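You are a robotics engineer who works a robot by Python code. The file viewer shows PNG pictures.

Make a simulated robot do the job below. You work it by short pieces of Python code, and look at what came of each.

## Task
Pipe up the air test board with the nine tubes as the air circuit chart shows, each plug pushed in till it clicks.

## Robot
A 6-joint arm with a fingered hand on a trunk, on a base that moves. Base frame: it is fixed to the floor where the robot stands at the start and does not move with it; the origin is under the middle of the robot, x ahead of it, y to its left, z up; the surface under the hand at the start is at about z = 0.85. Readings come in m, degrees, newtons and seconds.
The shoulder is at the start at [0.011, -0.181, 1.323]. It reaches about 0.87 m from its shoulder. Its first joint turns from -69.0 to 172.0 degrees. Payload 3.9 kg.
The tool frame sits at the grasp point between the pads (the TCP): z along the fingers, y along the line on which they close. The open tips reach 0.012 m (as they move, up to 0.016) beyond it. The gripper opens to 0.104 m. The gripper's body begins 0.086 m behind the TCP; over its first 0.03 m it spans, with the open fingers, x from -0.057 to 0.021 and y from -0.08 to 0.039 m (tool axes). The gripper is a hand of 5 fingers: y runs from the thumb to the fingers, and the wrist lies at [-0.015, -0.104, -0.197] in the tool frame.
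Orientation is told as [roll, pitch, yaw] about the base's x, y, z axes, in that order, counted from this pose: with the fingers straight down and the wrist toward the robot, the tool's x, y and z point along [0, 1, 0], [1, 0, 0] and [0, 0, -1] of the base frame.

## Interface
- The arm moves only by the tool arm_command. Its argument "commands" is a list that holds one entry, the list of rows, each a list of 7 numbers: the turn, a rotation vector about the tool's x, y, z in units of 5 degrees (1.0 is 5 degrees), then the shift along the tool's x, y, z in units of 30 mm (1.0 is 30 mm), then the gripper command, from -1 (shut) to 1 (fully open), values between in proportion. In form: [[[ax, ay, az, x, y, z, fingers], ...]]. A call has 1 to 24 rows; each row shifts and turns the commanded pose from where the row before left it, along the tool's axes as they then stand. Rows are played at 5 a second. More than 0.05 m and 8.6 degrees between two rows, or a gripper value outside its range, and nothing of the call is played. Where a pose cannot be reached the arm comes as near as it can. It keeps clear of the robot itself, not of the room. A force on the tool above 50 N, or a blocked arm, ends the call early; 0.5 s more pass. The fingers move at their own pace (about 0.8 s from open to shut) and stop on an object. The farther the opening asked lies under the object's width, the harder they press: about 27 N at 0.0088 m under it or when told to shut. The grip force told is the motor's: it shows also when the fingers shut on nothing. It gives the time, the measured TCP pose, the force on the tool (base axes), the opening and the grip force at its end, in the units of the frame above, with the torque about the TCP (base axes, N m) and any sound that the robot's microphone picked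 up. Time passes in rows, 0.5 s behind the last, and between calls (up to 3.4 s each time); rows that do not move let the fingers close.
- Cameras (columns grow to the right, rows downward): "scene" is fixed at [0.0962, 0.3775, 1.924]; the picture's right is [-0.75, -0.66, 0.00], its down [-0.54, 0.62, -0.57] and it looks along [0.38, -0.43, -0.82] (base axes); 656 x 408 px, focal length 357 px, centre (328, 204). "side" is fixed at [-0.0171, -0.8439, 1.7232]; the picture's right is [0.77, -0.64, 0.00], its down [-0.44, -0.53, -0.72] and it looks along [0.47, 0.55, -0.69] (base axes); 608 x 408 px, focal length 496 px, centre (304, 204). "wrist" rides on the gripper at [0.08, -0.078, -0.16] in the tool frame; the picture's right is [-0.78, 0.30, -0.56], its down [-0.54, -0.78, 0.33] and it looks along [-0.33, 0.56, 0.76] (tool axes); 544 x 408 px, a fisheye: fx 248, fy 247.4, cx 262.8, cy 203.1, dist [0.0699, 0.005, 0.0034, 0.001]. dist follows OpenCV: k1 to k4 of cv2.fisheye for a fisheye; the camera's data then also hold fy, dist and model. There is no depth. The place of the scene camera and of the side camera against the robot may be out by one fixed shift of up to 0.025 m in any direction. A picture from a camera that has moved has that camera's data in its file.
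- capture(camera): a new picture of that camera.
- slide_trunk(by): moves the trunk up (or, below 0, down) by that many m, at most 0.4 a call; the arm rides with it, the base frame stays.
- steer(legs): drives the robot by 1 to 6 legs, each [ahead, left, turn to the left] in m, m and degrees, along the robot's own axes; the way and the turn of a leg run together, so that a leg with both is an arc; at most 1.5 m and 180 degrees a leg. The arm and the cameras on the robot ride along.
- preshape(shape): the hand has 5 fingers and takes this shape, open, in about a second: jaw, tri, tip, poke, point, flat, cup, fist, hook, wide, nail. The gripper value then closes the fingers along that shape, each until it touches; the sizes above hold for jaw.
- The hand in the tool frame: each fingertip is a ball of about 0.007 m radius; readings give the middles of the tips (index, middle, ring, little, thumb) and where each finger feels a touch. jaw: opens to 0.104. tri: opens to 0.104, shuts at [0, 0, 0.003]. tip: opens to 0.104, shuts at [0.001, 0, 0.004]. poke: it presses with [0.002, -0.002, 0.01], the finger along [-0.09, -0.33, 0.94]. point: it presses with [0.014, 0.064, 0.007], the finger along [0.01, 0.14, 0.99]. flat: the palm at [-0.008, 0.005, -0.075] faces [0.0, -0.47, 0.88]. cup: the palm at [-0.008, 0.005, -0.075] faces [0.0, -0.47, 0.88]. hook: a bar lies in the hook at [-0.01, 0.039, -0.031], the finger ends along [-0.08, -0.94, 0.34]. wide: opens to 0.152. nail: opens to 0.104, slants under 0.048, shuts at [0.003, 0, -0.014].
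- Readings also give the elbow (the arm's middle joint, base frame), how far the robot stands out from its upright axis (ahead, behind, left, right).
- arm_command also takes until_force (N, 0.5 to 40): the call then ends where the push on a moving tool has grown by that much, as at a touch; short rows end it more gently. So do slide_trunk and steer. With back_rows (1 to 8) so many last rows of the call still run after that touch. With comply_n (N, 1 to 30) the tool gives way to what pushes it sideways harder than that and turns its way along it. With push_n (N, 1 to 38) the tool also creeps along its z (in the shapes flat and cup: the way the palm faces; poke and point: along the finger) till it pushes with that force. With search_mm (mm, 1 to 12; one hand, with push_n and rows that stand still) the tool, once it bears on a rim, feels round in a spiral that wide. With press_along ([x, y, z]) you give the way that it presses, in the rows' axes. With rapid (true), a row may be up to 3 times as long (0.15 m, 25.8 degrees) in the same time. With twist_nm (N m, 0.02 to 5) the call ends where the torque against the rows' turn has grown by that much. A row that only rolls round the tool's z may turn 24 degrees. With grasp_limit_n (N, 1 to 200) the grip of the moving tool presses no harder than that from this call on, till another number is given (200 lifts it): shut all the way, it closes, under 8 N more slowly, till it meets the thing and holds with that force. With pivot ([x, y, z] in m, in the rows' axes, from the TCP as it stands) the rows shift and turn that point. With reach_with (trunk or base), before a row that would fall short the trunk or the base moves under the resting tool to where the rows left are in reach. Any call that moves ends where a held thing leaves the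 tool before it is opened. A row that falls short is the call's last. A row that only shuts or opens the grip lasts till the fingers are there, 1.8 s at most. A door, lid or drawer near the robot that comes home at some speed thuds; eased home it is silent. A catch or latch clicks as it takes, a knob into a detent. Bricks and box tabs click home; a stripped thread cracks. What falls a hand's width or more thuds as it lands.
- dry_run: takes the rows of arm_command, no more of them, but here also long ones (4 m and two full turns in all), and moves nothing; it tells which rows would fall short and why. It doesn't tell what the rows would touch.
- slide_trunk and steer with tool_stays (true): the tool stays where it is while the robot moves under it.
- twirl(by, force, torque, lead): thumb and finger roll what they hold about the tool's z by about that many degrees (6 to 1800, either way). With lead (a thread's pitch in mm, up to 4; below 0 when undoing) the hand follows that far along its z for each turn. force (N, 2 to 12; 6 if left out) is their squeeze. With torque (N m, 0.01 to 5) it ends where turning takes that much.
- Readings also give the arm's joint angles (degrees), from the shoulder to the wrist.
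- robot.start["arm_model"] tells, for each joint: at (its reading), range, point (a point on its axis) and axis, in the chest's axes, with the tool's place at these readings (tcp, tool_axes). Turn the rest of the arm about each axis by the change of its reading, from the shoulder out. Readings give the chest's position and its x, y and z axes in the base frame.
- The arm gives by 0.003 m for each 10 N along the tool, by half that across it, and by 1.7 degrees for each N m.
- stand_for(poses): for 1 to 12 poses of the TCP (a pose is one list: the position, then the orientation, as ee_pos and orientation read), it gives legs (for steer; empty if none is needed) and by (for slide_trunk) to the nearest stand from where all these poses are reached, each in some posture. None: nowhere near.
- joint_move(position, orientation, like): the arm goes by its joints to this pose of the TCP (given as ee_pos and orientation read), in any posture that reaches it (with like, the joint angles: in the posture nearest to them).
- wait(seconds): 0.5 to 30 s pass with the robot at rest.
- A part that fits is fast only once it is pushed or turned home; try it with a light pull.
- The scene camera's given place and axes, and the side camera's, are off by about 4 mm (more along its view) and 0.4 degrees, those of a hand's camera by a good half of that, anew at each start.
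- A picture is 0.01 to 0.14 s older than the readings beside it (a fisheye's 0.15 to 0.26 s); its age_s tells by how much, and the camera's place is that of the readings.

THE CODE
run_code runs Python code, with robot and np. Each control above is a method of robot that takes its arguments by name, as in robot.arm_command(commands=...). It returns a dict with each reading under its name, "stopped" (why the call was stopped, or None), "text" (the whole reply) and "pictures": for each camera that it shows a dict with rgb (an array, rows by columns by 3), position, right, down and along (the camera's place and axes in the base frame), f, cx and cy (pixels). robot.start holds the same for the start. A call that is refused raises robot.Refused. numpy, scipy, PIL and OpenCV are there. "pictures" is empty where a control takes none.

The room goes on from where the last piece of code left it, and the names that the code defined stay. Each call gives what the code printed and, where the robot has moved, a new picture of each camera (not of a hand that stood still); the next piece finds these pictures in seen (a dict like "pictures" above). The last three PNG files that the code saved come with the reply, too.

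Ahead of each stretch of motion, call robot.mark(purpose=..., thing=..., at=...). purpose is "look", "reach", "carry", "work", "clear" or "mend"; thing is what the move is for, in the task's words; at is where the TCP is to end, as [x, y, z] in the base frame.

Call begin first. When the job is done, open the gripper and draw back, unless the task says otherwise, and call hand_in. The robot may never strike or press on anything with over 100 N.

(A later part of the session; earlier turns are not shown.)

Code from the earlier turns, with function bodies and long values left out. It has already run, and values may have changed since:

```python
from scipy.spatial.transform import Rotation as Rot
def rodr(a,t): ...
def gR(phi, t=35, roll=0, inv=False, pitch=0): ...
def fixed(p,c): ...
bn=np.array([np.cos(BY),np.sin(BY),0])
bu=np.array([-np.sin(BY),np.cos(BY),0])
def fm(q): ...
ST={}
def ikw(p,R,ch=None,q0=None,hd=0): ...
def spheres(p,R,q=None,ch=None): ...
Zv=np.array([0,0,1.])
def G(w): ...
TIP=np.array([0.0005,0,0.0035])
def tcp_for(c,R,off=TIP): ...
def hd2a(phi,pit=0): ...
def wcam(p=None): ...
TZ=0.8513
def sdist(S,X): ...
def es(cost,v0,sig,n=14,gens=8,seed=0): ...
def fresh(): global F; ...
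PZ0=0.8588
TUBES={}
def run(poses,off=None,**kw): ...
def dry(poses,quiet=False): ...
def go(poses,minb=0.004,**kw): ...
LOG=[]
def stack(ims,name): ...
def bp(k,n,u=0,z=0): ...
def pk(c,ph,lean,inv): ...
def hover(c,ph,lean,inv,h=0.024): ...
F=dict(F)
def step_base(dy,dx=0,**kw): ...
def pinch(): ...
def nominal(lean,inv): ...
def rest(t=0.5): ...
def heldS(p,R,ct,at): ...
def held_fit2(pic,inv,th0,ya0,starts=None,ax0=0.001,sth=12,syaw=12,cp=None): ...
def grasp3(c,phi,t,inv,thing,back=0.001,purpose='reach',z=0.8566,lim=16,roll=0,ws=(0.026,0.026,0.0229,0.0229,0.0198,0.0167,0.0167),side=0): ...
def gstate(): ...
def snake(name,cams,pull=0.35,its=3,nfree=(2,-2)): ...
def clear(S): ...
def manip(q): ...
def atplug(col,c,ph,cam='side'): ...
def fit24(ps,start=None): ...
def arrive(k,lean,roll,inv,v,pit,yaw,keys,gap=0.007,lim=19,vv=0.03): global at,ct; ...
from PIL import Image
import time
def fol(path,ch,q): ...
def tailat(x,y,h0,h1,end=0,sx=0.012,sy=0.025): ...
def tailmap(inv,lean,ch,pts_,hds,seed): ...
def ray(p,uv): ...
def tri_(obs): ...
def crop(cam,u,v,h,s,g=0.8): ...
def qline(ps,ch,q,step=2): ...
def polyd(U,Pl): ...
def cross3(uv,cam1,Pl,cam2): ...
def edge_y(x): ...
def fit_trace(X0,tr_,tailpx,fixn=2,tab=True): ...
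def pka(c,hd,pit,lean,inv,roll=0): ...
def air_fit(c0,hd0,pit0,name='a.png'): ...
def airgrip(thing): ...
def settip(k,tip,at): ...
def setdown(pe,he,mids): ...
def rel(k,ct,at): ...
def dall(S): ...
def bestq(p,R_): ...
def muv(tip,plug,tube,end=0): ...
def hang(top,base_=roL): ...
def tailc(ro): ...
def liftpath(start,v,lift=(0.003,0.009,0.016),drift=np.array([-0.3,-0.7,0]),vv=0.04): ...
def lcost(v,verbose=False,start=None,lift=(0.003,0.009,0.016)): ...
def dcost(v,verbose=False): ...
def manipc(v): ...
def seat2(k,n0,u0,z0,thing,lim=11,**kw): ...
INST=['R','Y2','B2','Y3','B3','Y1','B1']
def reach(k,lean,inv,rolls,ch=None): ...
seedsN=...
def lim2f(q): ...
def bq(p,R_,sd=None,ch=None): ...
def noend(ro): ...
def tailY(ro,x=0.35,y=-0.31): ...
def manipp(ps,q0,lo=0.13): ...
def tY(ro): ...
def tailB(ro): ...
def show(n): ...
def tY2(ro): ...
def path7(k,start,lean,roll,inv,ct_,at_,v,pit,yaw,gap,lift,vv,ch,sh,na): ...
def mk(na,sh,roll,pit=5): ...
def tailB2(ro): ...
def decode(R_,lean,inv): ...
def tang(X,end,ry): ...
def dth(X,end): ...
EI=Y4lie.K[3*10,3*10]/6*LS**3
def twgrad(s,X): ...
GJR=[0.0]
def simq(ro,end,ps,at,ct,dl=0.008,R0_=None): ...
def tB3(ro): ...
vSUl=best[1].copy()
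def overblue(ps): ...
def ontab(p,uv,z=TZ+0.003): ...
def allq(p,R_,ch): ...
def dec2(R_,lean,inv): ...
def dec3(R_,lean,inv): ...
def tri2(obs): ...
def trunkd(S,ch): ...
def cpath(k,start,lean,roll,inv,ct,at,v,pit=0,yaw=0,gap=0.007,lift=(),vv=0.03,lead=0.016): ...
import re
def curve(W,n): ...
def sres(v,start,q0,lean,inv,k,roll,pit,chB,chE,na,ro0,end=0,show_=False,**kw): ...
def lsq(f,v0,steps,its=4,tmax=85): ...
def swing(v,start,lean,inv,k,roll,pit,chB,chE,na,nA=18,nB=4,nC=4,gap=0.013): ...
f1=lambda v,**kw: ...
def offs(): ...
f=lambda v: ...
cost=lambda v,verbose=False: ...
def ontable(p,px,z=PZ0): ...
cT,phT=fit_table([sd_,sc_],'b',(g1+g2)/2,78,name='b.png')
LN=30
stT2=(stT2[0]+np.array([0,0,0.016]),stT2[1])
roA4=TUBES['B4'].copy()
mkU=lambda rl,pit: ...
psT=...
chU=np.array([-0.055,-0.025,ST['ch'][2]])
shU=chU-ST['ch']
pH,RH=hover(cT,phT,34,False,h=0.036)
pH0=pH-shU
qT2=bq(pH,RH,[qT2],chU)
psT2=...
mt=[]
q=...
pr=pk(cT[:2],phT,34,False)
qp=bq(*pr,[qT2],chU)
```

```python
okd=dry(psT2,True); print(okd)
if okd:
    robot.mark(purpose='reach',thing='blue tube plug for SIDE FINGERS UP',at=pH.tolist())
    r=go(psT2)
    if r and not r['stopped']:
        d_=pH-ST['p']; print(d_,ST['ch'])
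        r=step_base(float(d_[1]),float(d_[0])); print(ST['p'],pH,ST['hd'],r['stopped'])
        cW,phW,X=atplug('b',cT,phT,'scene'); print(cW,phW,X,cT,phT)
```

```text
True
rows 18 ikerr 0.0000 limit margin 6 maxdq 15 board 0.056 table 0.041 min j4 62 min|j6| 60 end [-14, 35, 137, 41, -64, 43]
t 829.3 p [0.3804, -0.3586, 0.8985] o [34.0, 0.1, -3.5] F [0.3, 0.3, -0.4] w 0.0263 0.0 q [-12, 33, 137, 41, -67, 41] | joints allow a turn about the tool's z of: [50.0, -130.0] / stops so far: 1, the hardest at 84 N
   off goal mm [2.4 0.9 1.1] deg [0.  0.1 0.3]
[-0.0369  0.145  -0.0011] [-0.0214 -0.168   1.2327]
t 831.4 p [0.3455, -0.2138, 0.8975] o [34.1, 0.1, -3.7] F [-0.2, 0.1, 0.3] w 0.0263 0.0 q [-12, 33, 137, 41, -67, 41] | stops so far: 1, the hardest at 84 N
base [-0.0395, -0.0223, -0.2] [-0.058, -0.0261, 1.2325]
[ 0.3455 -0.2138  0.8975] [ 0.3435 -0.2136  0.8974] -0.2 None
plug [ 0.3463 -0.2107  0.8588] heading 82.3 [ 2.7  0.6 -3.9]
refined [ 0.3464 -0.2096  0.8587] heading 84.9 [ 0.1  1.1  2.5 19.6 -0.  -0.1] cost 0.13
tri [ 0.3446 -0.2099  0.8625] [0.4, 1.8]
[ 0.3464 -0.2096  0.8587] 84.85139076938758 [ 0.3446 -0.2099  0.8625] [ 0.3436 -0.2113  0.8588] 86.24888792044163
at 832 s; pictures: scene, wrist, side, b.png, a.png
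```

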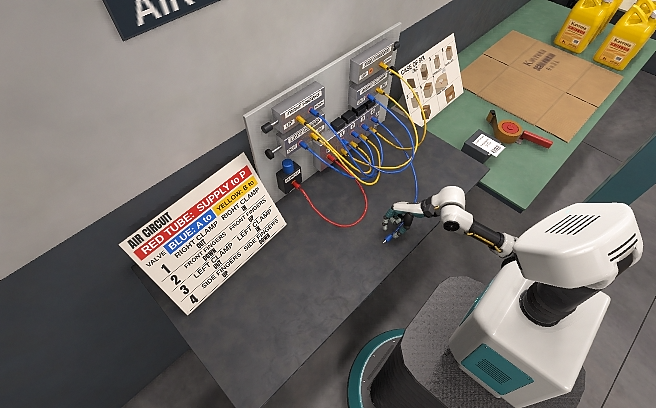

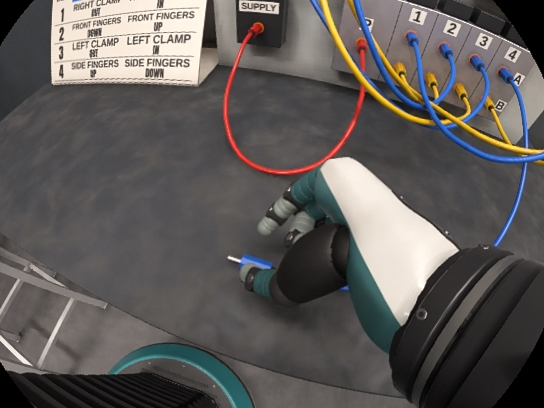

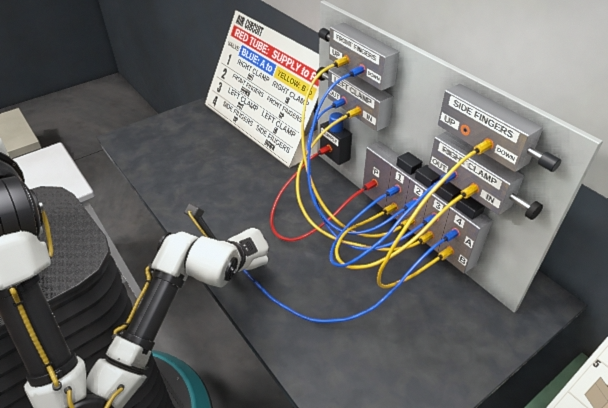

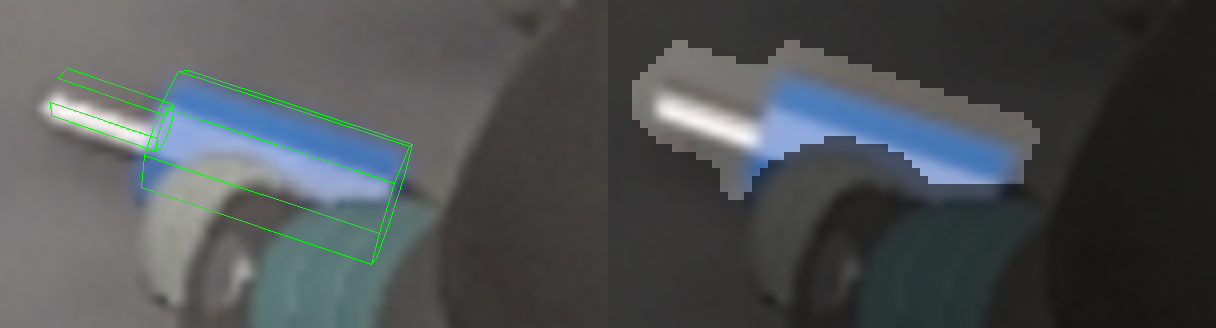

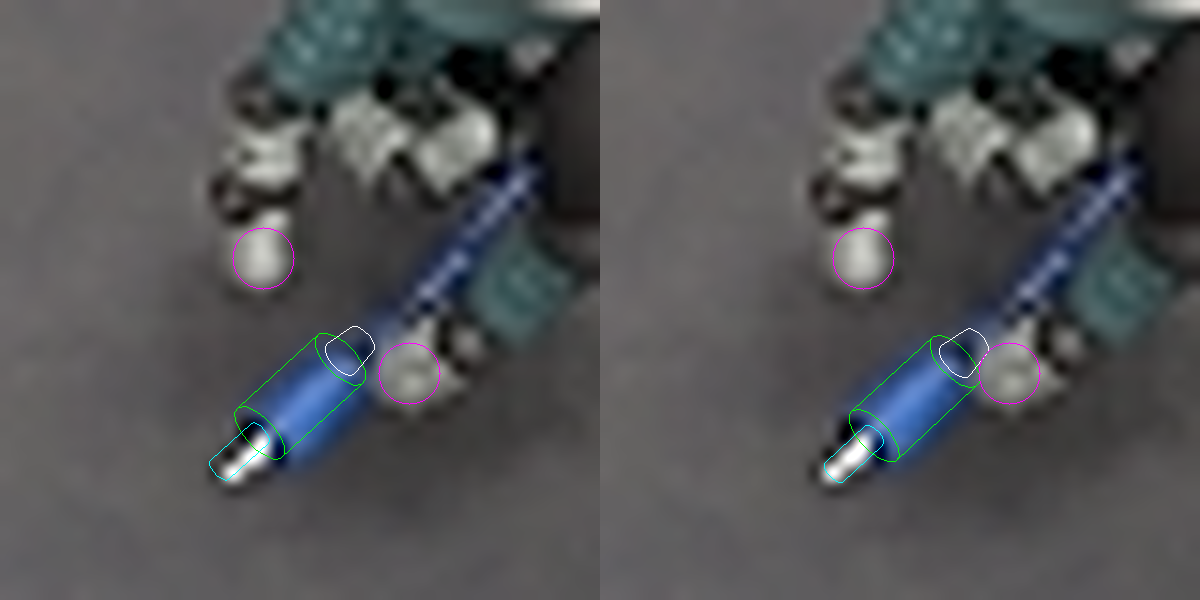

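```python
def Rof(o): return Rot.from_euler('xyz',o,degrees=True).as_matrix()@np.array([[0,1,0],[1,0,0],[0,0,-1.]])
print(np.abs(Rof(ST['r']['orientation'])-ST['R']).max())
for i,r_ in enumerate(LOG):
    if 'ee_pos' not in r_ or 'fingertips' not in r_: continue
    p=np.array(r_['ee_pos'])
    if p[2]<0.8640 and r_['clock']>300:
        R_=Rof(r_['orientation']); f=np.array(r_['fingertips']); W=p+f@R_.T; m=re.search(r'touch: (.*)',r_['text']); tch=m.group(1)[:80] if m else ''
        n_=LOG[i+1]; m2=re.search(r'touch: (.*)',n_['text']); v=re.findall(r'\[(-?[\d.e-]+), (-?[\d.e-]+), (-?[\d.e-]+)\]',m2.group(1)) if m2 else []; f2=np.array(n_['fingertips'])*1000
        of=(np.array(v,float)*1000-f2[[0,4]])[:,[0,2]].round(1).tolist() if len(v)==2 else None
        print(i,'t%.0f'%r_['clock'],np.round(r_['orientation']),'h idx %.1f thumb %.1f mid %.1f'%tuple((W[[0,4,1],2]-TZ)*1000),'Fz %.1f'%r_['wrist_force'][2],'d %.1f'%(np.linalg.norm(f[0]-f[4])*1000),'g',r_['finger_force'],'| next d %.1f g %s'%(np.linalg.norm(f2[0]-f2[4]),n_['finger_force']),of)
```

```text
0.0016169549134165892
88 t307 [ 36.   0. -70.] h idx 7.8 thumb 8.6 mid 51.8 Fz 1.5 d 19.6 g 4.7 | next d 19.6 g 6.0 [[0.3, 0.5], [-1.9, 1.1]]
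89 t308 [ 36.   0. -70.] h idx 7.6 thumb 8.4 mid 51.6 Fz 1.5 d 19.6 g 6.0 | next d 12.2 g 0.1 None
103 t331 [ 30.  -0. -54.] h idx 7.8 thumb 9.1 mid 52.4 Fz 4.6 d 26.0 g 2.1 | next d 26.9 g 0.1 [[-3.1, 5.9], [-2.9, 3.2]]
104 t332 [ 30.  -0. -54.] h idx 8.0 thumb 8.9 mid 51.1 Fz 5.6 d 26.9 g 0.1 | next d 26.3 g 4.7 [[1.3, 0.3], [-0.3, -1.3]]
132 t381 [-45.  -0.  -3.] h idx 5.6 thumb 7.3 mid 54.4 Fz 5.3 d 24.6 g 5.3 | next d 26.5 g 3.3 [[1.6, 7.3], [0.6, 3.2]]
133 t381 [-45.  -0.  -3.] h idx 6.6 thumb 8.1 mid 55.0 Fz 5.8 d 26.5 g 3.3 | next d 26.5 g 4.8 [[-0.4, 0.4], [-0.4, 0.8]]
152 t414 [34. -0.  8.] h idx 7.2 thumb 9.1 mid 50.0 Fz 6.5 d 25.1 g 4.8 | next d 25.1 g 4.2 [[-0.3, 0.9], [-1.0, 1.2]]
173 t451 [-44.  -0.  -8.] h idx 6.5 thumb 7.9 mid 54.0 Fz 4.9 d 24.6 g 3.9 | next d 26.1 g 4.5 [[0.5, 1.1], [0.0, 0.9]]
191 t481 [34. -0. -2.] h idx 8.4 thumb 9.7 mid 53.9 Fz 4.5 d 24.6 g 6.6 | next d 25.8 g 4.4 [[0.5, 0.3], [-0.2, -0.3]]
214 t521 [-45.  -0.  -2.] h idx 7.6 thumb 8.7 mid 56.7 Fz 3.4 d 26.2 g 3.7 | next d 26.8 g 4.8 [[0.4, 0.5], [0.0, 0.4]]
233 t562 [-19.  18.   3.] h idx -28.7 thumb -14.1 mid 27.5 Fz -0.9 d 41.6 g 0.1 | next d 41.6 g 0.1 None
234 t563 [-19.  18.   3.] h idx -28.9 thumb -14.3 mid 27.3 Fz 1.0 d 41.6 g 0.1 | next d 31.2 g 0.0 None
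235 t565 [-19.  18.   3.] h idx -26.4 thumb -15.6 mid 28.2 Fz 0.0 d 31.2 g 0.0 | next d 23.9 g 10.0 [[-1.3, 0.0], [-0.5, 0.9]]
236 t566 [-19.  18.   3.] h idx -29.2 thumb -19.3 mid 26.0 Fz 0.2 d 23.9 g 10.0 | next d 22.4 g 17.9 [[-0.6, 0.2], [1.1, 1.0]]
241 t582 [-46.   0.  30.] h idx 7.3 thumb 10.5 mid 58.9 Fz 0.2 d 9.0 g 8.2 | next d 42.7 g 0.0 None
242 t587 [-46.   0.  30.] h idx 8.7 thumb 9.8 mid 50.2 Fz -0.6 d 42.7 g 0.0 | next d 42.7 g 0.0 None
243 t587 [-46.   0.  30.] h idx 8.7 thumb 9.8 mid 50.2 Fz 0.2 d 42.7 g 0.0 | next d 44.0 g 0.0 None
247 t592 [-46.   0.  45.] h idx 6.5 thumb 8.3 mid 56.1 Fz 2.4 d 25.4 g 4.2 | next d 25.9 g 4.4 [[-1.4, -0.9], [1.8, 1.3]]
265 t620 [-49.  -3.   6.] h idx 5.8 thumb 7.1 mid 51.0 Fz 3.1 d 26.6 g 4.3 | next d 25.6 g 4.1 [[-0.8, -1.1], [-0.4, 0.4]]
284 t658 [-47.  -0.  35.] h idx 5.0 thumb 7.4 mid 52.5 Fz 3.9 d 24.5 g 8.9 | next d 26.5 g 4.3 [[-0.2, 0.3], [0.3, 0.9]]
310 t706 [-47.  -0.  -2.] h idx 6.4 thumb 7.6 mid 51.6 Fz 1.8 d 24.1 g 9.0 | next d 26.4 g 4.4 [[-1.4, -1.7], [-1.0, 1.6]]
329 t738 [34. -0. -2.] h idx 7.4 thumb 8.8 mid 49.6 Fz 4.3 d 25.4 g 2.5 | next d 25.4 g 4.4 [[-0.5, 1.4], [-0.8, 2.8]]
335 t756 [  19.   -4. -107.] h idx -105.8 thumb -107.2 mid -62.4 Fz -0.8 d 43.0 g 0.1 | next d 43.0 g 0.0 None
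336 t756 [  19.   -4. -107.] h idx -107.5 thumb -108.9 mid -64.1 Fz 0.3 d 43.0 g 0.0 | next d 43.0 g 0.0 None
337 t758 [ 23.   5. -91.] h idx -118.0 thumb -112.8 mid -72.5 Fz -0.1 d 43.0 g 0.0 | next d 43.0 g 0.1 None
338 t759 [ 23.   5. -91.] h idx -118.0 thumb -112.8 mid -72.5 Fz 0.1 d 43.0 g 0.1 | next d 25.6 g 10.1 [[0.7, -0.3], [0.6, 0.4]]
339 t761 [ 23.   5. -91.] h idx -116.9 thumb -112.8 mid -64.1 Fz -0.3 d 25.6 g 10.1 | next d 25.6 g 9.8 [[0.1, -1.2], [1.1, 1.1]]
340 t761 [ 23.   5. -91.] h idx -116.9 thumb -112.8 mid -62.6 Fz 0.3 d 25.6 g 9.8 | next d 25.8 g 10.7 [[-0.3, -0.5], [0.0, 1.1]]
359 t795 [-47.  -0.  -4.] h idx 5.5 thumb 6.6 mid 51.7 Fz 5.4 d 23.8 g 5.3 | next d 27.5 g 4.8 [[-0.3, -0.1], [0.1, -0.5]]
at 832 s; pictures: none, as the robot has not moved
```

```python
def creep(hL,hR,th0,tau=0.0,r=6.4,Rc=7.62,T=14.,dt=0.02):
    # section: left ball (thumb) and right ball (index); plug vertex angles th0+45k; returns final offset of plug centre from ball line and rotation
    ang=np.arctan2(hR-hL,27.); th=np.radians(th0)-ang; d=(Rc-(hL+hR)/2)*np.cos(ang)
    def cont(th,d,sg):
        V=np.c_[Rc*np.cos(th+np.arange(9)*np.pi/4),d+Rc*np.sin(th+np.arange(9)*np.pi/4)]
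        def near(x):
            B=np.array([sg*x,0.]); A=V[:-1]; E=V[1:]-A; t=np.clip(((B-A)*E).sum(1)/(E*E).sum(1),0,1); Q=A+E*t[:,None]; D=np.linalg.norm(Q-B,axis=1); i=D.argmin(); return D[i],Q[i],B
        x=14.
        for _ in range(8): D,Q,B=near(x); x-=(D-r)
        return Q,(Q-B)/np.linalg.norm(Q-B)
    for i in range(int(T/dt)):
        if abs(d)>5.5: return None
        (QL,nL),(QR,nR)=cont(th,d,-1),cont(th,d,1); e=QR-QL; Ln=np.linalg.norm(e); e/=Ln; ep=np.array([-e[1],e[0]]); tq=tau*min(1,i*dt/4)/Ln
        FL=e+ep*tq; FR=-FL; tL=np.array([-nL[1],nL[0]]); tR=np.array([nR[1],-nR[0]]); vL=-(FL@tL)*6; vR=-(FR@tR)*6
        c=np.array([0,d]); rl,rr=QL-c,QR-c
        zL=vL/max(tL[1],0.5); zR=vR/max(tR[1],0.5); w=(zR-zL)/(rr[0]-rl[0]); d+=(zL-w*rl[0])*dt; th+=w*dt
    return d,np.degrees(th)
for th0 in (-3,0,3):
  print('vertex angle',th0)
  for hL in (6.0,6.7,7.5,8.3):
    print('  thumb',hL,[(dh,None if o is None else (round(o[0],1),round(o[1]))) for dh in (-1.4,0,1,2,3,4,5.5) for o in [creep(hL,hL+dh,th0,tau=-1.5,dt=0.05)]])
```

```text
vertex angle -3
  thumb 6.0 [(-1.4, None), (0, None), (1, None), (2, (np.float64(0.8), -26)), (3, (np.float64(0.1), -26)), (4, (np.float64(-0.4), -26)), (5.5, (np.float64(-1.1), -26))]
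  thumb 6.7 [(-1.4, None), (0, None), (1, (np.float64(0.7), -26)), (2, (np.float64(-0.1), -26)), (3, (np.float64(-0.6), -26)), (4, (np.float64(-1.2), -26)), (5.5, (np.float64(-1.9), -26))]
  thumb 7.5 [(-1.4, None), (0, (np.float64(0.2), -26)), (1, (np.float64(-0.6), -26)), (2, (np.float64(-1.2), -26)), (3, (np.float64(-1.8), -26)), (4, None), (5.5, None)]
  thumb 8.3 [(-1.4, (np.float64(0.1), -26)), (0, (np.float64(-1.6), -26)), (1, None), (2, None), (3, None), (4, None), (5.5, None)]
vertex angle 0
  thumb 6.0 [(-1.4, None), (0, None), (1, None), (2, (np.float64(1.1), -26)), (3, (np.float64(0.2), -26)), (4, (np.float64(-0.4), -26)), (5.5, (np.float64(-1.2), -26))]
  thumb 6.7 [(-1.4, None), (0, None), (1, (np.float64(1.1), -26)), (2, (np.float64(-0.1), -26)), (3, (np.float64(-0.8), -26)), (4, (np.float64(-1.4), -26)), (5.5, None)]
  thumb 7.5 [(-1.4, None), (0, (np.float64(0.9), -26)), (1, (np.float64(-1.0), -26)), (2, (np.float64(-1.8), -26)), (3, None), (4, None), (5.5, None)]
  thumb 8.3 [(-1.4, (np.float64(0.0), 19)), (0, None), (1, None), (2, None), (3, None), (4, None), (5.5, None)]
vertex angle 3
  thumb 6.0 [(-1.4, None), (0, None), (1, None), (2, None), (3, (np.float64(0.2), -26)), (4, (np.float64(-0.6), -26)), (5.5, (np.float64(-1.4), -26))]
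  thumb 6.7 [(-1.4, None), (0, None), (1, None), (2, (np.float64(-0.2), -26)), (3, (np.float64(-1.2), -26)), (4, (np.float64(-2.0), -26)), (5.5, None)]
  thumb 7.5 [(-1.4, (np.float64(1.3), 19)), (0, (np.float64(0.3), 19)), (1, None), (2, None), (3, None), (4, None), (5.5, None)]
  thumb 8.3 [(-1.4, (np.float64(0.0), 19)), (0, (np.float64(-1.9), 19)), (1, None), (2, None), (3, None), (4, None), (5.5, None)]
at 832 s; pictures: none, as the robot has not moved
```

```python
c3=np.array([0.3440,-0.2104,PZ0]); RL=-10.5; Rg=gR(85.5,34,RL,False); pg=tcp_for(np.r_[c3[:2],0.8583],Rg)
W_=pg+np.array([[0.3,14,3.9],[0.1,-12,2.7]])*0.001@Rg.T; print('heights idx, thumb',((W_[:,2]-TZ)*1000).round(1),W_[:,0].round(4))
S=spheres(pg,Rg); print(np.sort(S[:,2]-S[:,3]-TZ)[:5].round(4))
def tiph():
    r=ST['r']; f=np.array(r['fingertips']); W=np.array(r['ee_pos'])+f@Rof(r['orientation']).T; print('tip heights idx %.1f thumb %.1f'%tuple((W[[0,4],2]-TZ)*1000),'x',W[[0,4],0].round(4),'F',r['wrist_force'])
if W_[0,2]>W_[1,2]:
    r=grasp3(c3,85.5,34,False,'blue tube plug for SIDE FINGERS UP',z=0.8583,roll=RL,lim=12)
    if r:
        gstate(); tiph(); pG_,RG_=ST['p'].copy(),ST['R'].copy(); fresh()
        (ct,at),im=held_fit2(F['wrist'],False,34,0,cp=pinch()); stack([im],'b.png')
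```

```text
heights idx, thumb [9.1 5.2] [0.3578 0.3321]
[0.0125 0.0149 0.015  0.0159 0.0176]
rows 7 ikerr 0.0000 limit margin 7 maxdq 9 board 0.251 table 0.012 min j4 133 min|j6| 49 end [-21, 27, 133, 35, -49, 29]
t 834.5 p [0.3415, -0.213, 0.8626] o [33.9, -10.9, -4.5] F [-0.4, -1.1, 5.6] w 0.0168 3.1 q [-21, 26, 133, 35, -50, 29] | mean force: [-0.21, -0.37, 4.52] / touch: [[-0.0014, 0.0082, 0.0045], -, -, -, [0.0006, -0.0084, 0.0053]] / joints allow a turn about the tool's z of: [30.0, -140.0] / stops so far: 1, the hardest at 84 N
   off goal mm [-1.3  0.7  1.7] deg [-0.1 -0.4 -0. ]
tips [0.0011, 0.0133, 0.0032] [0.0024, -0.012, 0.0019]
t 834.5 w 16.8 g 3.1 tips 25.3 [ 1.1 13.3  3.2] [  2.4 -12.    1.9] [[-0.0014, 0.0082, 0.0045], -, -, -, [0.0006, -0.0084, 0.0053]]
tip heights idx 11.8 thumb 8.8 x [0.3551 0.33  ] F [-0.4, -1.1, 5.6]
held [ 2.4  1.6  3.6 36.6  0.8  4.2] cost 0.156 [(1.0, 36.6, 0.8), (1.09, 39.3, 0.1), (1.13, 36.5, 3.0), (1.16, 36.6, 2.5)]
at 835 s; pictures: scene, wrist, side, b.png
```

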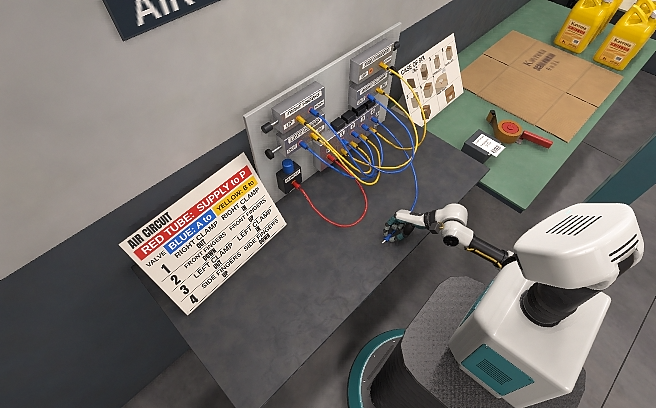

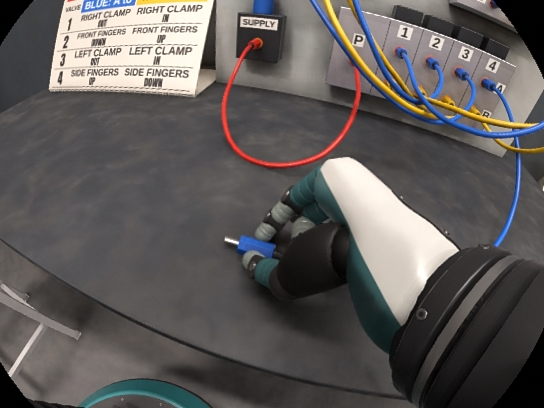

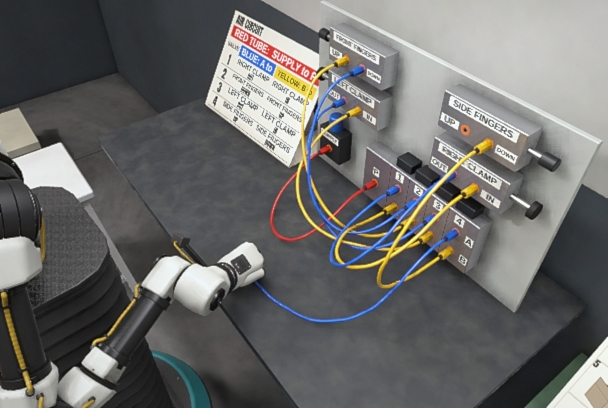

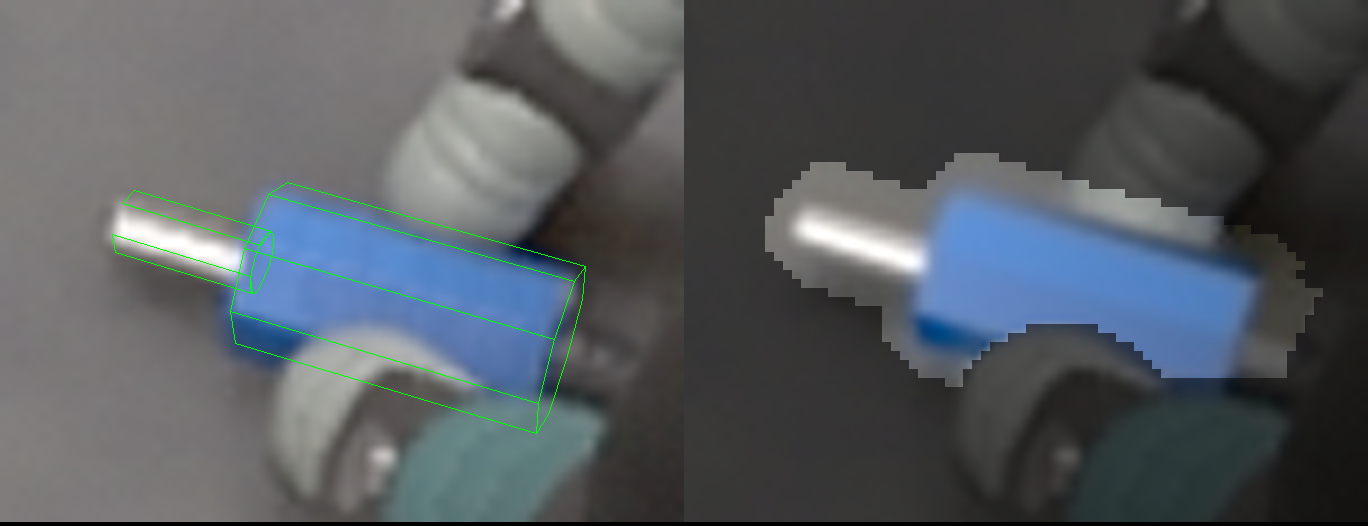

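```python
pA,RA=ST['p'].copy(),ST['R'].copy(); cP_=pA+RA@TIP; aP=hd2a(85.5); ps=[]
for s in (0.4,0.8,1,1):
    R_=rodr(aP,np.radians(9.5*s))@RA; ps.append((cP_+np.array([0,0,-0.0021*s])-R_@TIP,R_,G(0.0167)))
robot.mark(purpose='reach',thing='blue tube plug for SIDE FINGERS UP',at=ps[-1][0].tolist())
r=run(ps,grasp_limit_n=12); gstate(); tiph(); fresh()
(ct,at),im=held_fit2(F['wrist'],False,34,0,cp=pinch()); stack([im],'b.png')
```

```text
t 835.9 p [0.3436, -0.2127, 0.8616] o [33.9, -1.2, -4.7] F [0.8, 0.2, 5.0] w 0.0155 1.1 q [-15, 27, 133, 38, -63, 34] | touch: [[-0.0014, 0.0113, 0.0061], -, -, -, [-0.0013, -0.0097, 0.0063]] / joints allow a turn about the tool's z of: [40.0, -130.0] / stops so far: 1, the hardest at 84 N
   off goal mm [1.7 0.3 1.1] deg [ 0.   0.2 -0.2]
t 835.9 w 15.5 g 1.1 tips 27.0 [ 0.4 13.8  4.2] [  2.  -13.2   2. ] [[-0.0014, 0.0113, 0.0061], -, -, -, [-0.0013, -0.0097, 0.0063]]
tip heights idx 7.3 thumb 9.5 x [0.3576 0.3307] F [0.8, 0.2, 5.0]
held [ 2.3  1.8  3.8 36.8  0.7 -2.2] cost 0.171 [(1.0, 36.1, 0.6), (1.01, 37.6, 1.2), (1.04, 36.5, 0.2), (1.06, 38.1, 1.0)]
at 836 s; pictures: scene, wrist, side, b.png
```

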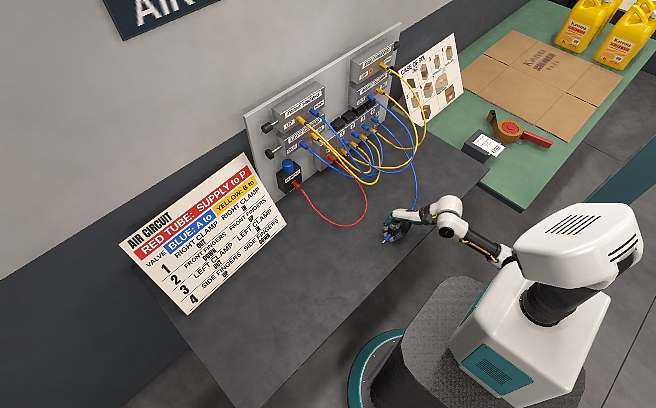

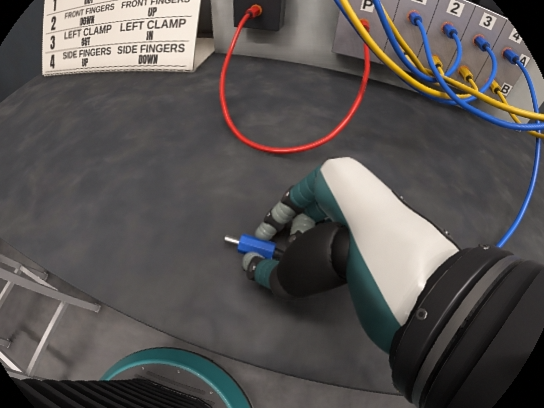

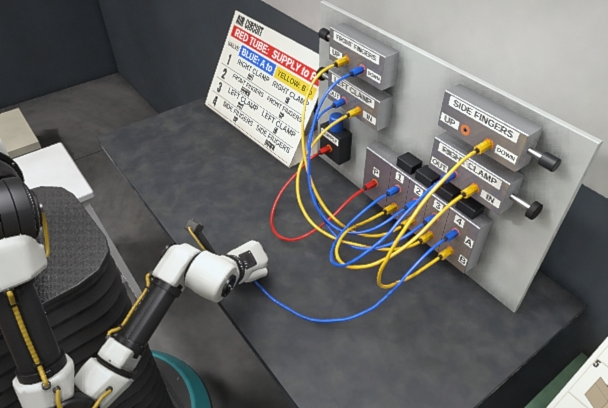

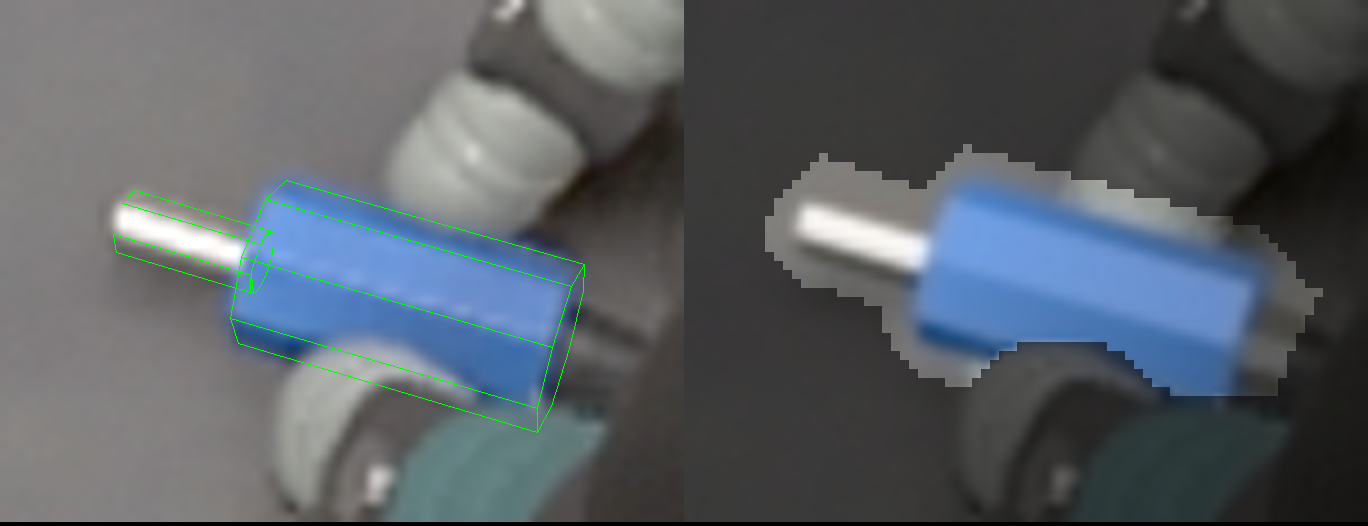

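```python
pA,RA=ST['p'].copy(),ST['R'].copy(); off=-np.array(ST['r']['wrist_force'])*0.00033
ps=[(pA+off,RA,-1),(pA+off*0.4,RA,-1),(pA,RA,-1)]+[(pA+Zv*z+np.array([0.25,-0.25,0])*max(0,z-0.003),RA,-1) for z in (0.002,0.007,0.015)]
robot.mark(purpose='carry',thing='blue tube plug to SIDE FINGERS UP',at=bp('SU',-35).tolist())
r=run(ps,off=off,grasp_limit_n=11); gstate(); print(offs())
rest(); fresh(); gstate(); print(offs()); (ct,at),im=held_fit2(F['wrist'],False,32,0,cp=pinch()); stack([im],'b.png'); print(ct*1000,at,np.degrees(np.arcsin(at[2])))
```

```text
t 837.7 p [0.3462, -0.217, 0.876] o [33.9, -0.9, -4.7] F [-1.5, -0.4, -0.2] w 0.0135 4.7 q [-14, 30, 134, 39, -64, 37] | touch: [[0.0014, 0.0085, 0.0044], -, -, -, [0.0014, -0.0063, 0.0032]] / joints allow a turn about the tool's z of: [50.0, -130.0] / stops so far: 1, the hardest at 84 N
   off goal mm [-0.4 -1.3 -0.6] deg [ 0.   0.3 -0. ]
t 837.7 w 13.5 g 4.7 tips 26.0 [ 0.9 13.2  4. ] [  1.8 -12.8   2.4] [[0.0014, 0.0085, 0.0044], -, -, -, [0.0014, -0.0063, 0.0032]]
[0.  0.6]
t 838.3 w 13.1 g 5.0 tips 26.0 [ 0.9 13.2  4. ] [  1.8 -12.8   2.4] [[0.0006, 0.0076, 0.0037], -, -, -, [0.002, -0.0071, 0.0026]]
[-0.1 -0. ]
held [ 3.   1.2  3.4 32.  -0.2 41.4] cost 0.155 [(1.0, 31.3, -0.7), (1.03, 32.6, 0.3), (1.29, 31.4, 0.9), (1.37, 32.4, -1.9)]
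[3.0179 1.1556 3.4158] [ 0.8483 -0.0033  0.5294] 31.967867469873557
at 838 s; pictures: scene, wrist, side, b.png
```

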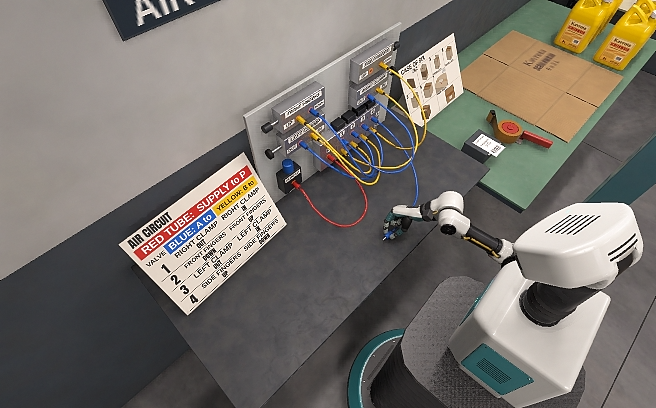

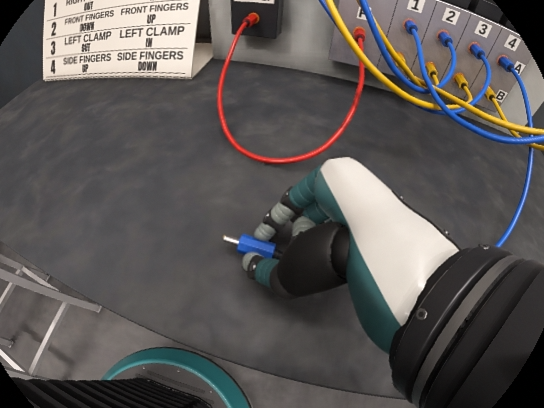

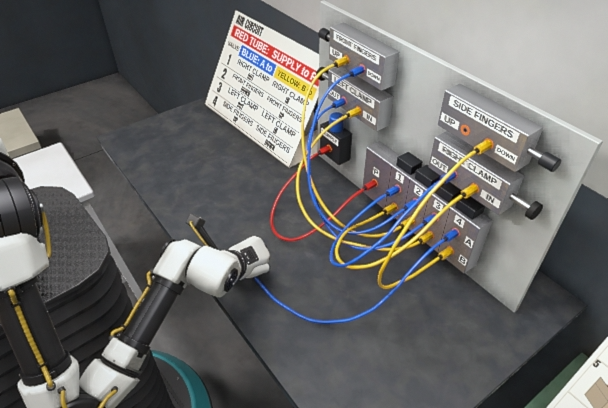

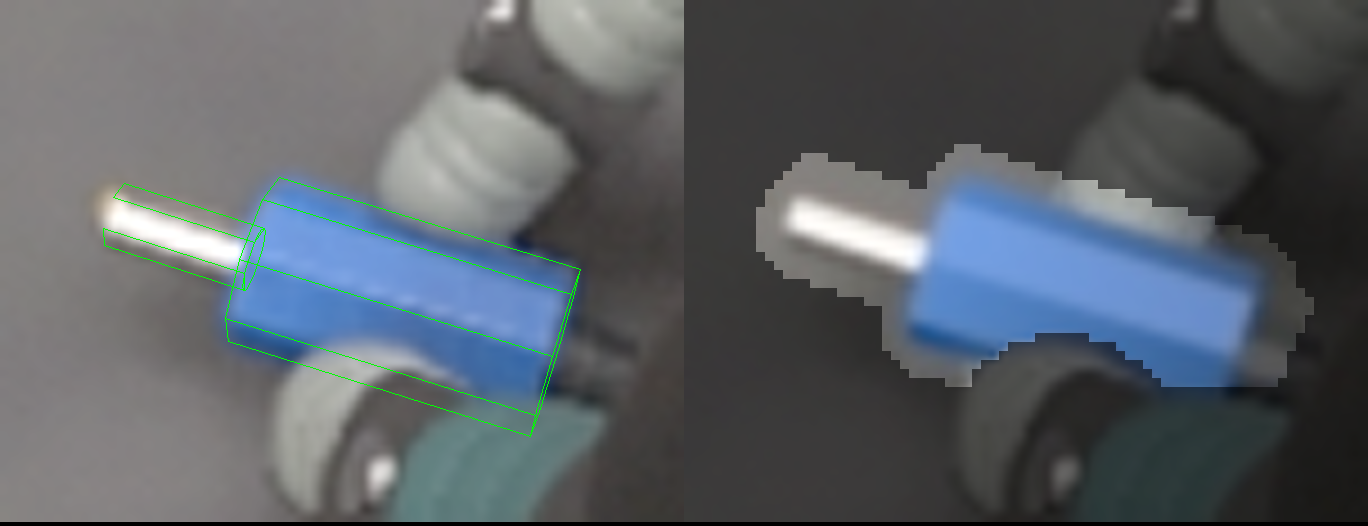

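```python
for a,b in ((152,162),(173,181),(191,198),(214,221),(247,254),(265,272),(284,292),(310,318),(329,334),(338,346),(359,372)):
    print(a,[(int(LOG[i]['clock']),LOG[i]['finger_force'],round(LOG[i]['grip_width']*1000,1)) for i in range(a,b) if 'finger_force' in LOG[i]])
st0=(ST['p'].copy(),ST['R'].copy()); q0_=ST['q'].copy(); chU=ST['ch'].copy(); LN=32; ctN,atN=nominal(LN,False); GJR[0]=0.6; RSU,PSU=-80,4
cost=lambda v,verbose=False: cc6('B4',0,'SU',st0,LN,False,chU,v,RSU,pit=PSU,q0=q0_,gap=0.013,cap=(12,42),ro0=roA4,tw=0.0,lift=(),verbose=verbose)
t_=time.time(); print(cost(vSUl),time.time()-t_); best=es(cost,vSUl,[0.012,0.015,0.015,6,7,6]*3,n=12,gens=9); print(best[0],best[1].round(3).tolist(),time.time()-t_)
vSU2=best[1].copy(); oSU=cost(vSU2,True); qline(oSU[0],chU,q0_,step=2)
```

```text
152 [(413, 4.8, 18.3), (415, 4.2, 13.8), (420, 8.8, 11.1), (421, 8.9, 11.1), (422, 8.6, 11.1), (423, 8.6, 11.1), (426, 10.6, 9.8), (426, 7.4, 11.6), (429, 13.4, 9.9), (429, 13.1, 9.7)]
173 [(450, 3.9, 15.2), (452, 4.5, 13.0), (456, 13.3, 12.1), (457, 19.1, 11.1), (458, 7.6, 12.9), (459, 7.7, 12.9), (462, 10.6, 11.9), (463, 5.7, 13.2)]
191 [(480, 6.6, 19.0), (482, 4.4, 15.8), (487, 9.1, 14.0), (488, 8.9, 13.1), (491, 8.6, 12.7), (491, 14.9, 13.5), (492, 8.4, 12.3)]
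214 [(520, 3.7, 16.8), (522, 4.8, 13.3), (527, 8.8, 13.2), (541, 9.2, 11.6), (542, 8.5, 11.7), (543, 8.4, 13.8), (544, 8.3, 13.8)]
247 [(591, 4.2, 17.1), (592, 4.4, 13.4), (597, 7.3, 13.0), (598, 7.2, 13.0), (600, 10.3, 12.5), (601, 6.3, 13.8), (602, 11.8, 13.6)]
265 [(620, 4.3, 17.1), (621, 4.1, 14.0), (626, 7.9, 12.4), (635, 7.7, 11.3), (636, 7.3, 11.2), (639, 11.5, 12.3), (639, 11.3, 12.2)]
284 [(658, 8.9, 18.1), (659, 4.3, 14.7), (664, 7.1, 12.4), (664, 7.4, 12.4), (667, 11.0, 13.6), (667, 9.9, 12.7), (669, 12.1, 13.5), (669, 14.0, 13.0)]
310 [(706, 9.0, 17.6), (707, 4.4, 16.0), (708, 4.0, 16.0), (713, 7.7, 12.2), (713, 7.1, 12.4), (716, 9.2, 12.4), (717, 11.1, 12.5), (719, 11.8, 12.7)]
329 [(737, 2.5, 15.9), (738, 4.4, 17.3), (739, 4.3, 17.4), (743, 7.6, 9.3), (745, 6.9, 8.2)]
338 [(759, 0.1, 29.4), (760, 10.1, 15.8), (761, 9.8, 15.8), (765, 10.7, 14.3), (770, 10.8, 13.8), (770, 11.4, 13.8), (773, 11.8, 14.1), (774, 11.8, 14.1)]
359 [(794, 5.3, 17.5), (796, 4.8, 13.3), (796, 4.6, 13.3), (802, 5.2, 12.6), (802, 5.7, 12.6), (804, 5.2, 12.6), (805, 5.6, 12.6), (806, 5.2, 12.6), (807, 4.9, 12.6), (809, 10.1, 12.5), (810, 12.4, 12.0), (812, 11.9, 12.6), (812, 12.1, 12.6)]
9.114426017263526 0.7160365581512451
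5.5004180727618195 [0.414, -0.274, 0.889, 66.89, 8.587, 26.266, 0.438, -0.399, 1.015, 17.328, -37.849, 47.267, 0.552, -0.5, 1.166, 16.757, -70.484, 6.152] 75.7521562576294
cost 5.50 len 0.56 pen 0.25 hook 0.36 (up 0.030 hard 0.05) hand 0.00
 pivot [10, 6, 4, 4, 5, 6, 6, 6, 7, 8, 8, 7, 8, 8, 8, 4, 1, -1, -2, -3, -3, -3, -4, -4, -4] 
 other [3, 5, 6, 7, 7, 7, 7, 7, 8, 8, 9, 10, 11, 14, 18, 23, 25, 26, 26, 27, 27, 27, 27, 27, 27] far end [ 0.657 -0.524  0.985 -3.651]
 twist [-2, -1, -1, -3, -8, -14, -23, -34, -44, -55, -67, -81, -97, -113, -134, -156, -175, -195, -215, -232, -246, -253, -251, -248, -246]
 hand-tube [82, 72, 67, 63, 53, 46, 39, 34, 32, 29, 28, 27, 31, 32, 29, 30, 35, 41, 34, 31, 30, 36, 36, 28, 24] 
 plug-tube [98, 85, 74, 67, 67, 58, 44, 36, 34, 38, 33, 27, 23, 27, 41, 37, 30, 28, 34, 41, 32, 30, 35, 39, 39] 
 tip [257, 245, 235, 228, 229, 217, 209, 205, 200, 195, 190, 184, 180, 173, 166, 148, 126, 105, 87, 74, 69, 48, 39, 22, 10] 
 own tube [23, 22, 21, 21, 21, 22, 22, 23, 23, 24, 25, 25, 26, 27, 28, 28, 27, 27, 27, 26, 26, 26, 26, 26, 26] [('Y4', 13, [-0.03, -0.03, -0.03])]
rows 25 err 0.0000 margin 12 maxdq 16 board 0.036 table 0.025 plugs 0.051 j2 14 j4 53 end [50, 14, 53, -109, -57, 105] {}
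0 [ 0.36 -0.23  0.88] [-14, 34, 132, 42, -58, 42] e0.000 m0.23
2 [ 0.39 -0.26  0.89] [-16, 42, 127, 45, -42, 56] e0.000 m0.26
4 [ 0.41 -0.29  0.91] [-19, 42, 124, 30, -31, 75] e0.000 m0.24
6 [ 0.42 -0.31  0.93] [-20, 35, 122, 3, -27, 97] e0.000 m0.19
8 [ 0.43 -0.34  0.95] [-19, 29, 118, -29, -26, 121] e0.000 m0.13
10 [ 0.43 -0.36  0.97] [-16, 24, 114, -54, -32, 140] e0.000 m0.16
12 [ 0.44 -0.38  1.  ] [-10, 20, 110, -69, -41, 145] e0.000 m0.23
14 [ 0.46 -0.41  1.04] [-1, 19, 105, -77, -49, 141] e0.000 m0.29
16 [ 0.49 -0.44  1.08] [8, 21, 100, -78, -51, 129] e0.000 m0.31
18 [ 0.52 -0.47  1.13] [17, 23, 94, -76, -49, 113] e0.000 m0.30
20 [ 0.56 -0.49  1.17] [28, 22, 85, -82, -47, 101] e0.000 m0.29
22 [ 0.6  -0.48  1.2 ] [41, 16, 68, -99, -52, 101] e0.000 m0.30
24 [ 0.63 -0.48  1.21] [50, 14, 53, -109, -57, 105] e0.000 m0.28
at 838 s; pictures: a.png
```

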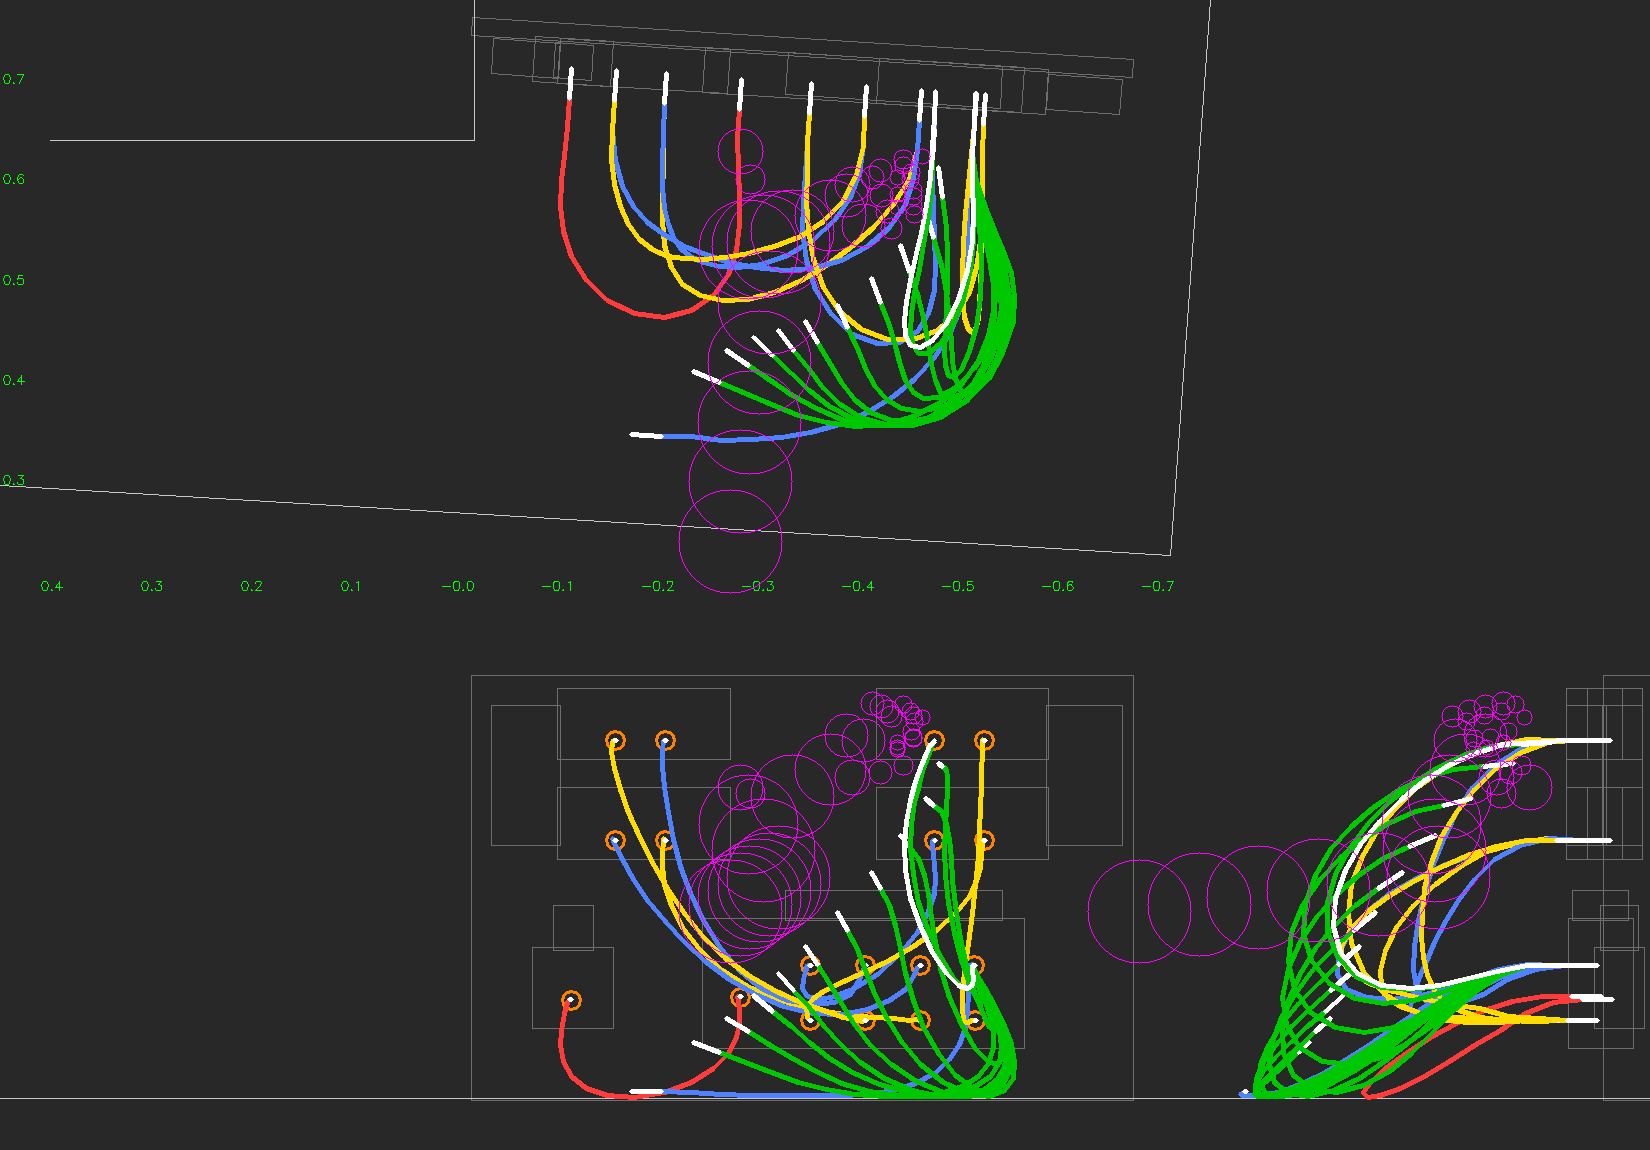

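```python
sc_,sd_=fixed(F['scene'],'scene'),fixed(F['side'],'side')
for k in ('B1','Y1'): TUBES[k].X=snake(k,[sc_,sd_,wcam(F['wrist'])])
oSU=cost(vSU2,True); ps=fit24(oSU[0]); okd=dry(ps,True); print(okd,len(ps))
mind=min(sdist(heldS(p,R_,ctN,atN),TUBES[k].X) for p,R_,g in ps for k in INST); print(mind)
if okd and mind>0.018:
    robot.mark(purpose='carry',thing='blue tube plug to SIDE FINGERS UP',at=ps[-1][0].tolist())
    r=arrive('SU',LN,RSU,False,vSU2,PSU,0,['SU','SD','RO'],gap=0.013,lim=20); print(offs())
```

```text
B1 max shift 3 mm
Y1 max shift 5 mm
cost 5.50 len 0.56 pen 0.25 hook 0.36 (up 0.030 hard 0.05) hand 0.00
 pivot [10, 6, 4, 4, 5, 6, 6, 6, 7, 8, 8, 7, 8, 8, 8, 4, 1, -1, -2, -3, -3, -3, -4, -4, -4] 
 other [3, 5, 6, 7, 7, 7, 7, 7, 8, 8, 9, 10, 11, 14, 18, 23, 25, 26, 26, 27, 27, 27, 27, 27, 27] far end [ 0.657 -0.524  0.985 -3.651]
 twist [-2, -1, -1, -3, -8, -14, -23, -34, -44, -55, -67, -81, -97, -113, -134, -156, -175, -195, -215, -232, -246, -253, -251, -248, -246]
 hand-tube [82, 72, 67, 63, 52, 44, 38, 33, 32, 29, 28, 29, 32, 32, 29, 30, 35, 41, 34, 31, 30, 36, 36, 28, 24] 
 plug-tube [98, 85, 74, 67, 67, 58, 44, 36, 34, 38, 33, 27, 25, 29, 40, 36, 29, 28, 34, 41, 32, 30, 35, 39, 39] 
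 tip [257, 245, 235, 228, 229, 217, 209, 205, 200, 195, 190, 184, 180, 173, 166, 148, 126, 105, 87, 74, 69, 48, 39, 22, 10] 
 own tube [23, 22, 21, 21, 21, 22, 22, 23, 23, 24, 25, 25, 26, 27, 28, 28, 27, 27, 27, 26, 26, 26, 26, 26, 26] [('Y4', 13, [-0.03, -0.03, -0.03])]
rows 25 err 0.0000 margin 12 maxdq 16 board 0.036 table 0.025 plugs 0.051 j2 14 j4 53 end [50, 14, 53, -109, -57, 105] {}
True 24
0.02550625568980087
rows 24 ikerr 0.0000 limit margin 12 maxdq 16 board 0.036 table 0.025 min j4 53 min|j6| 26 end [50, 14, 53, -109, -57, 105]
t 844.2 p [0.6294, -0.4785, 1.2089] o [53.2, -79.1, -114.5] F [0.4, 0.8, 0.0] w 0.0117 8.9 q [49, 13, 56, -108, -57, 104] | touch: [[0.0001, 0.007, 0.0043], -, -, -, [0.0018, -0.0074, 0.0033]] / joints allow a turn about the tool's z of: [60.0, -50.0] / stops so far: 1, the hardest at 84 N
   off goal mm [-1.5  1.1 -0.7] deg [0.2 0.1 0. ]
t 844.2 w 11.7 g 8.9 tips 24.5 [ 0.9 13.2  4. ] [  2.7 -11.3   3.6] [[0.0001, 0.007, 0.0043], -, -, -, [0.0018, -0.0074, 0.0033]]
t 844.8 w 4.5 g 0.0 tips 15.6 [0.7 8.8 3. ] [ 0.8 -6.8  2.1] None
hand [ 0.6301 -0.4792  1.2068] shift [-0.1 -0.2 -1.8] ['SU']
held [-2.  -2.3  3.5 27.7 -3.5 64.6] cost 0.412 [(1.0, 27.7, -3.5), (2.02, 20.1, 4.9), (2.08, 19.8, 1.6), (2.24, 26.9, 3.2)]
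tip (n,u,z) mm [-15.7   1.3  -5.9] pitch 1.3 yaw 5.0
None
at 845 s; pictures: scene, wrist, side, b.png, a.png
```

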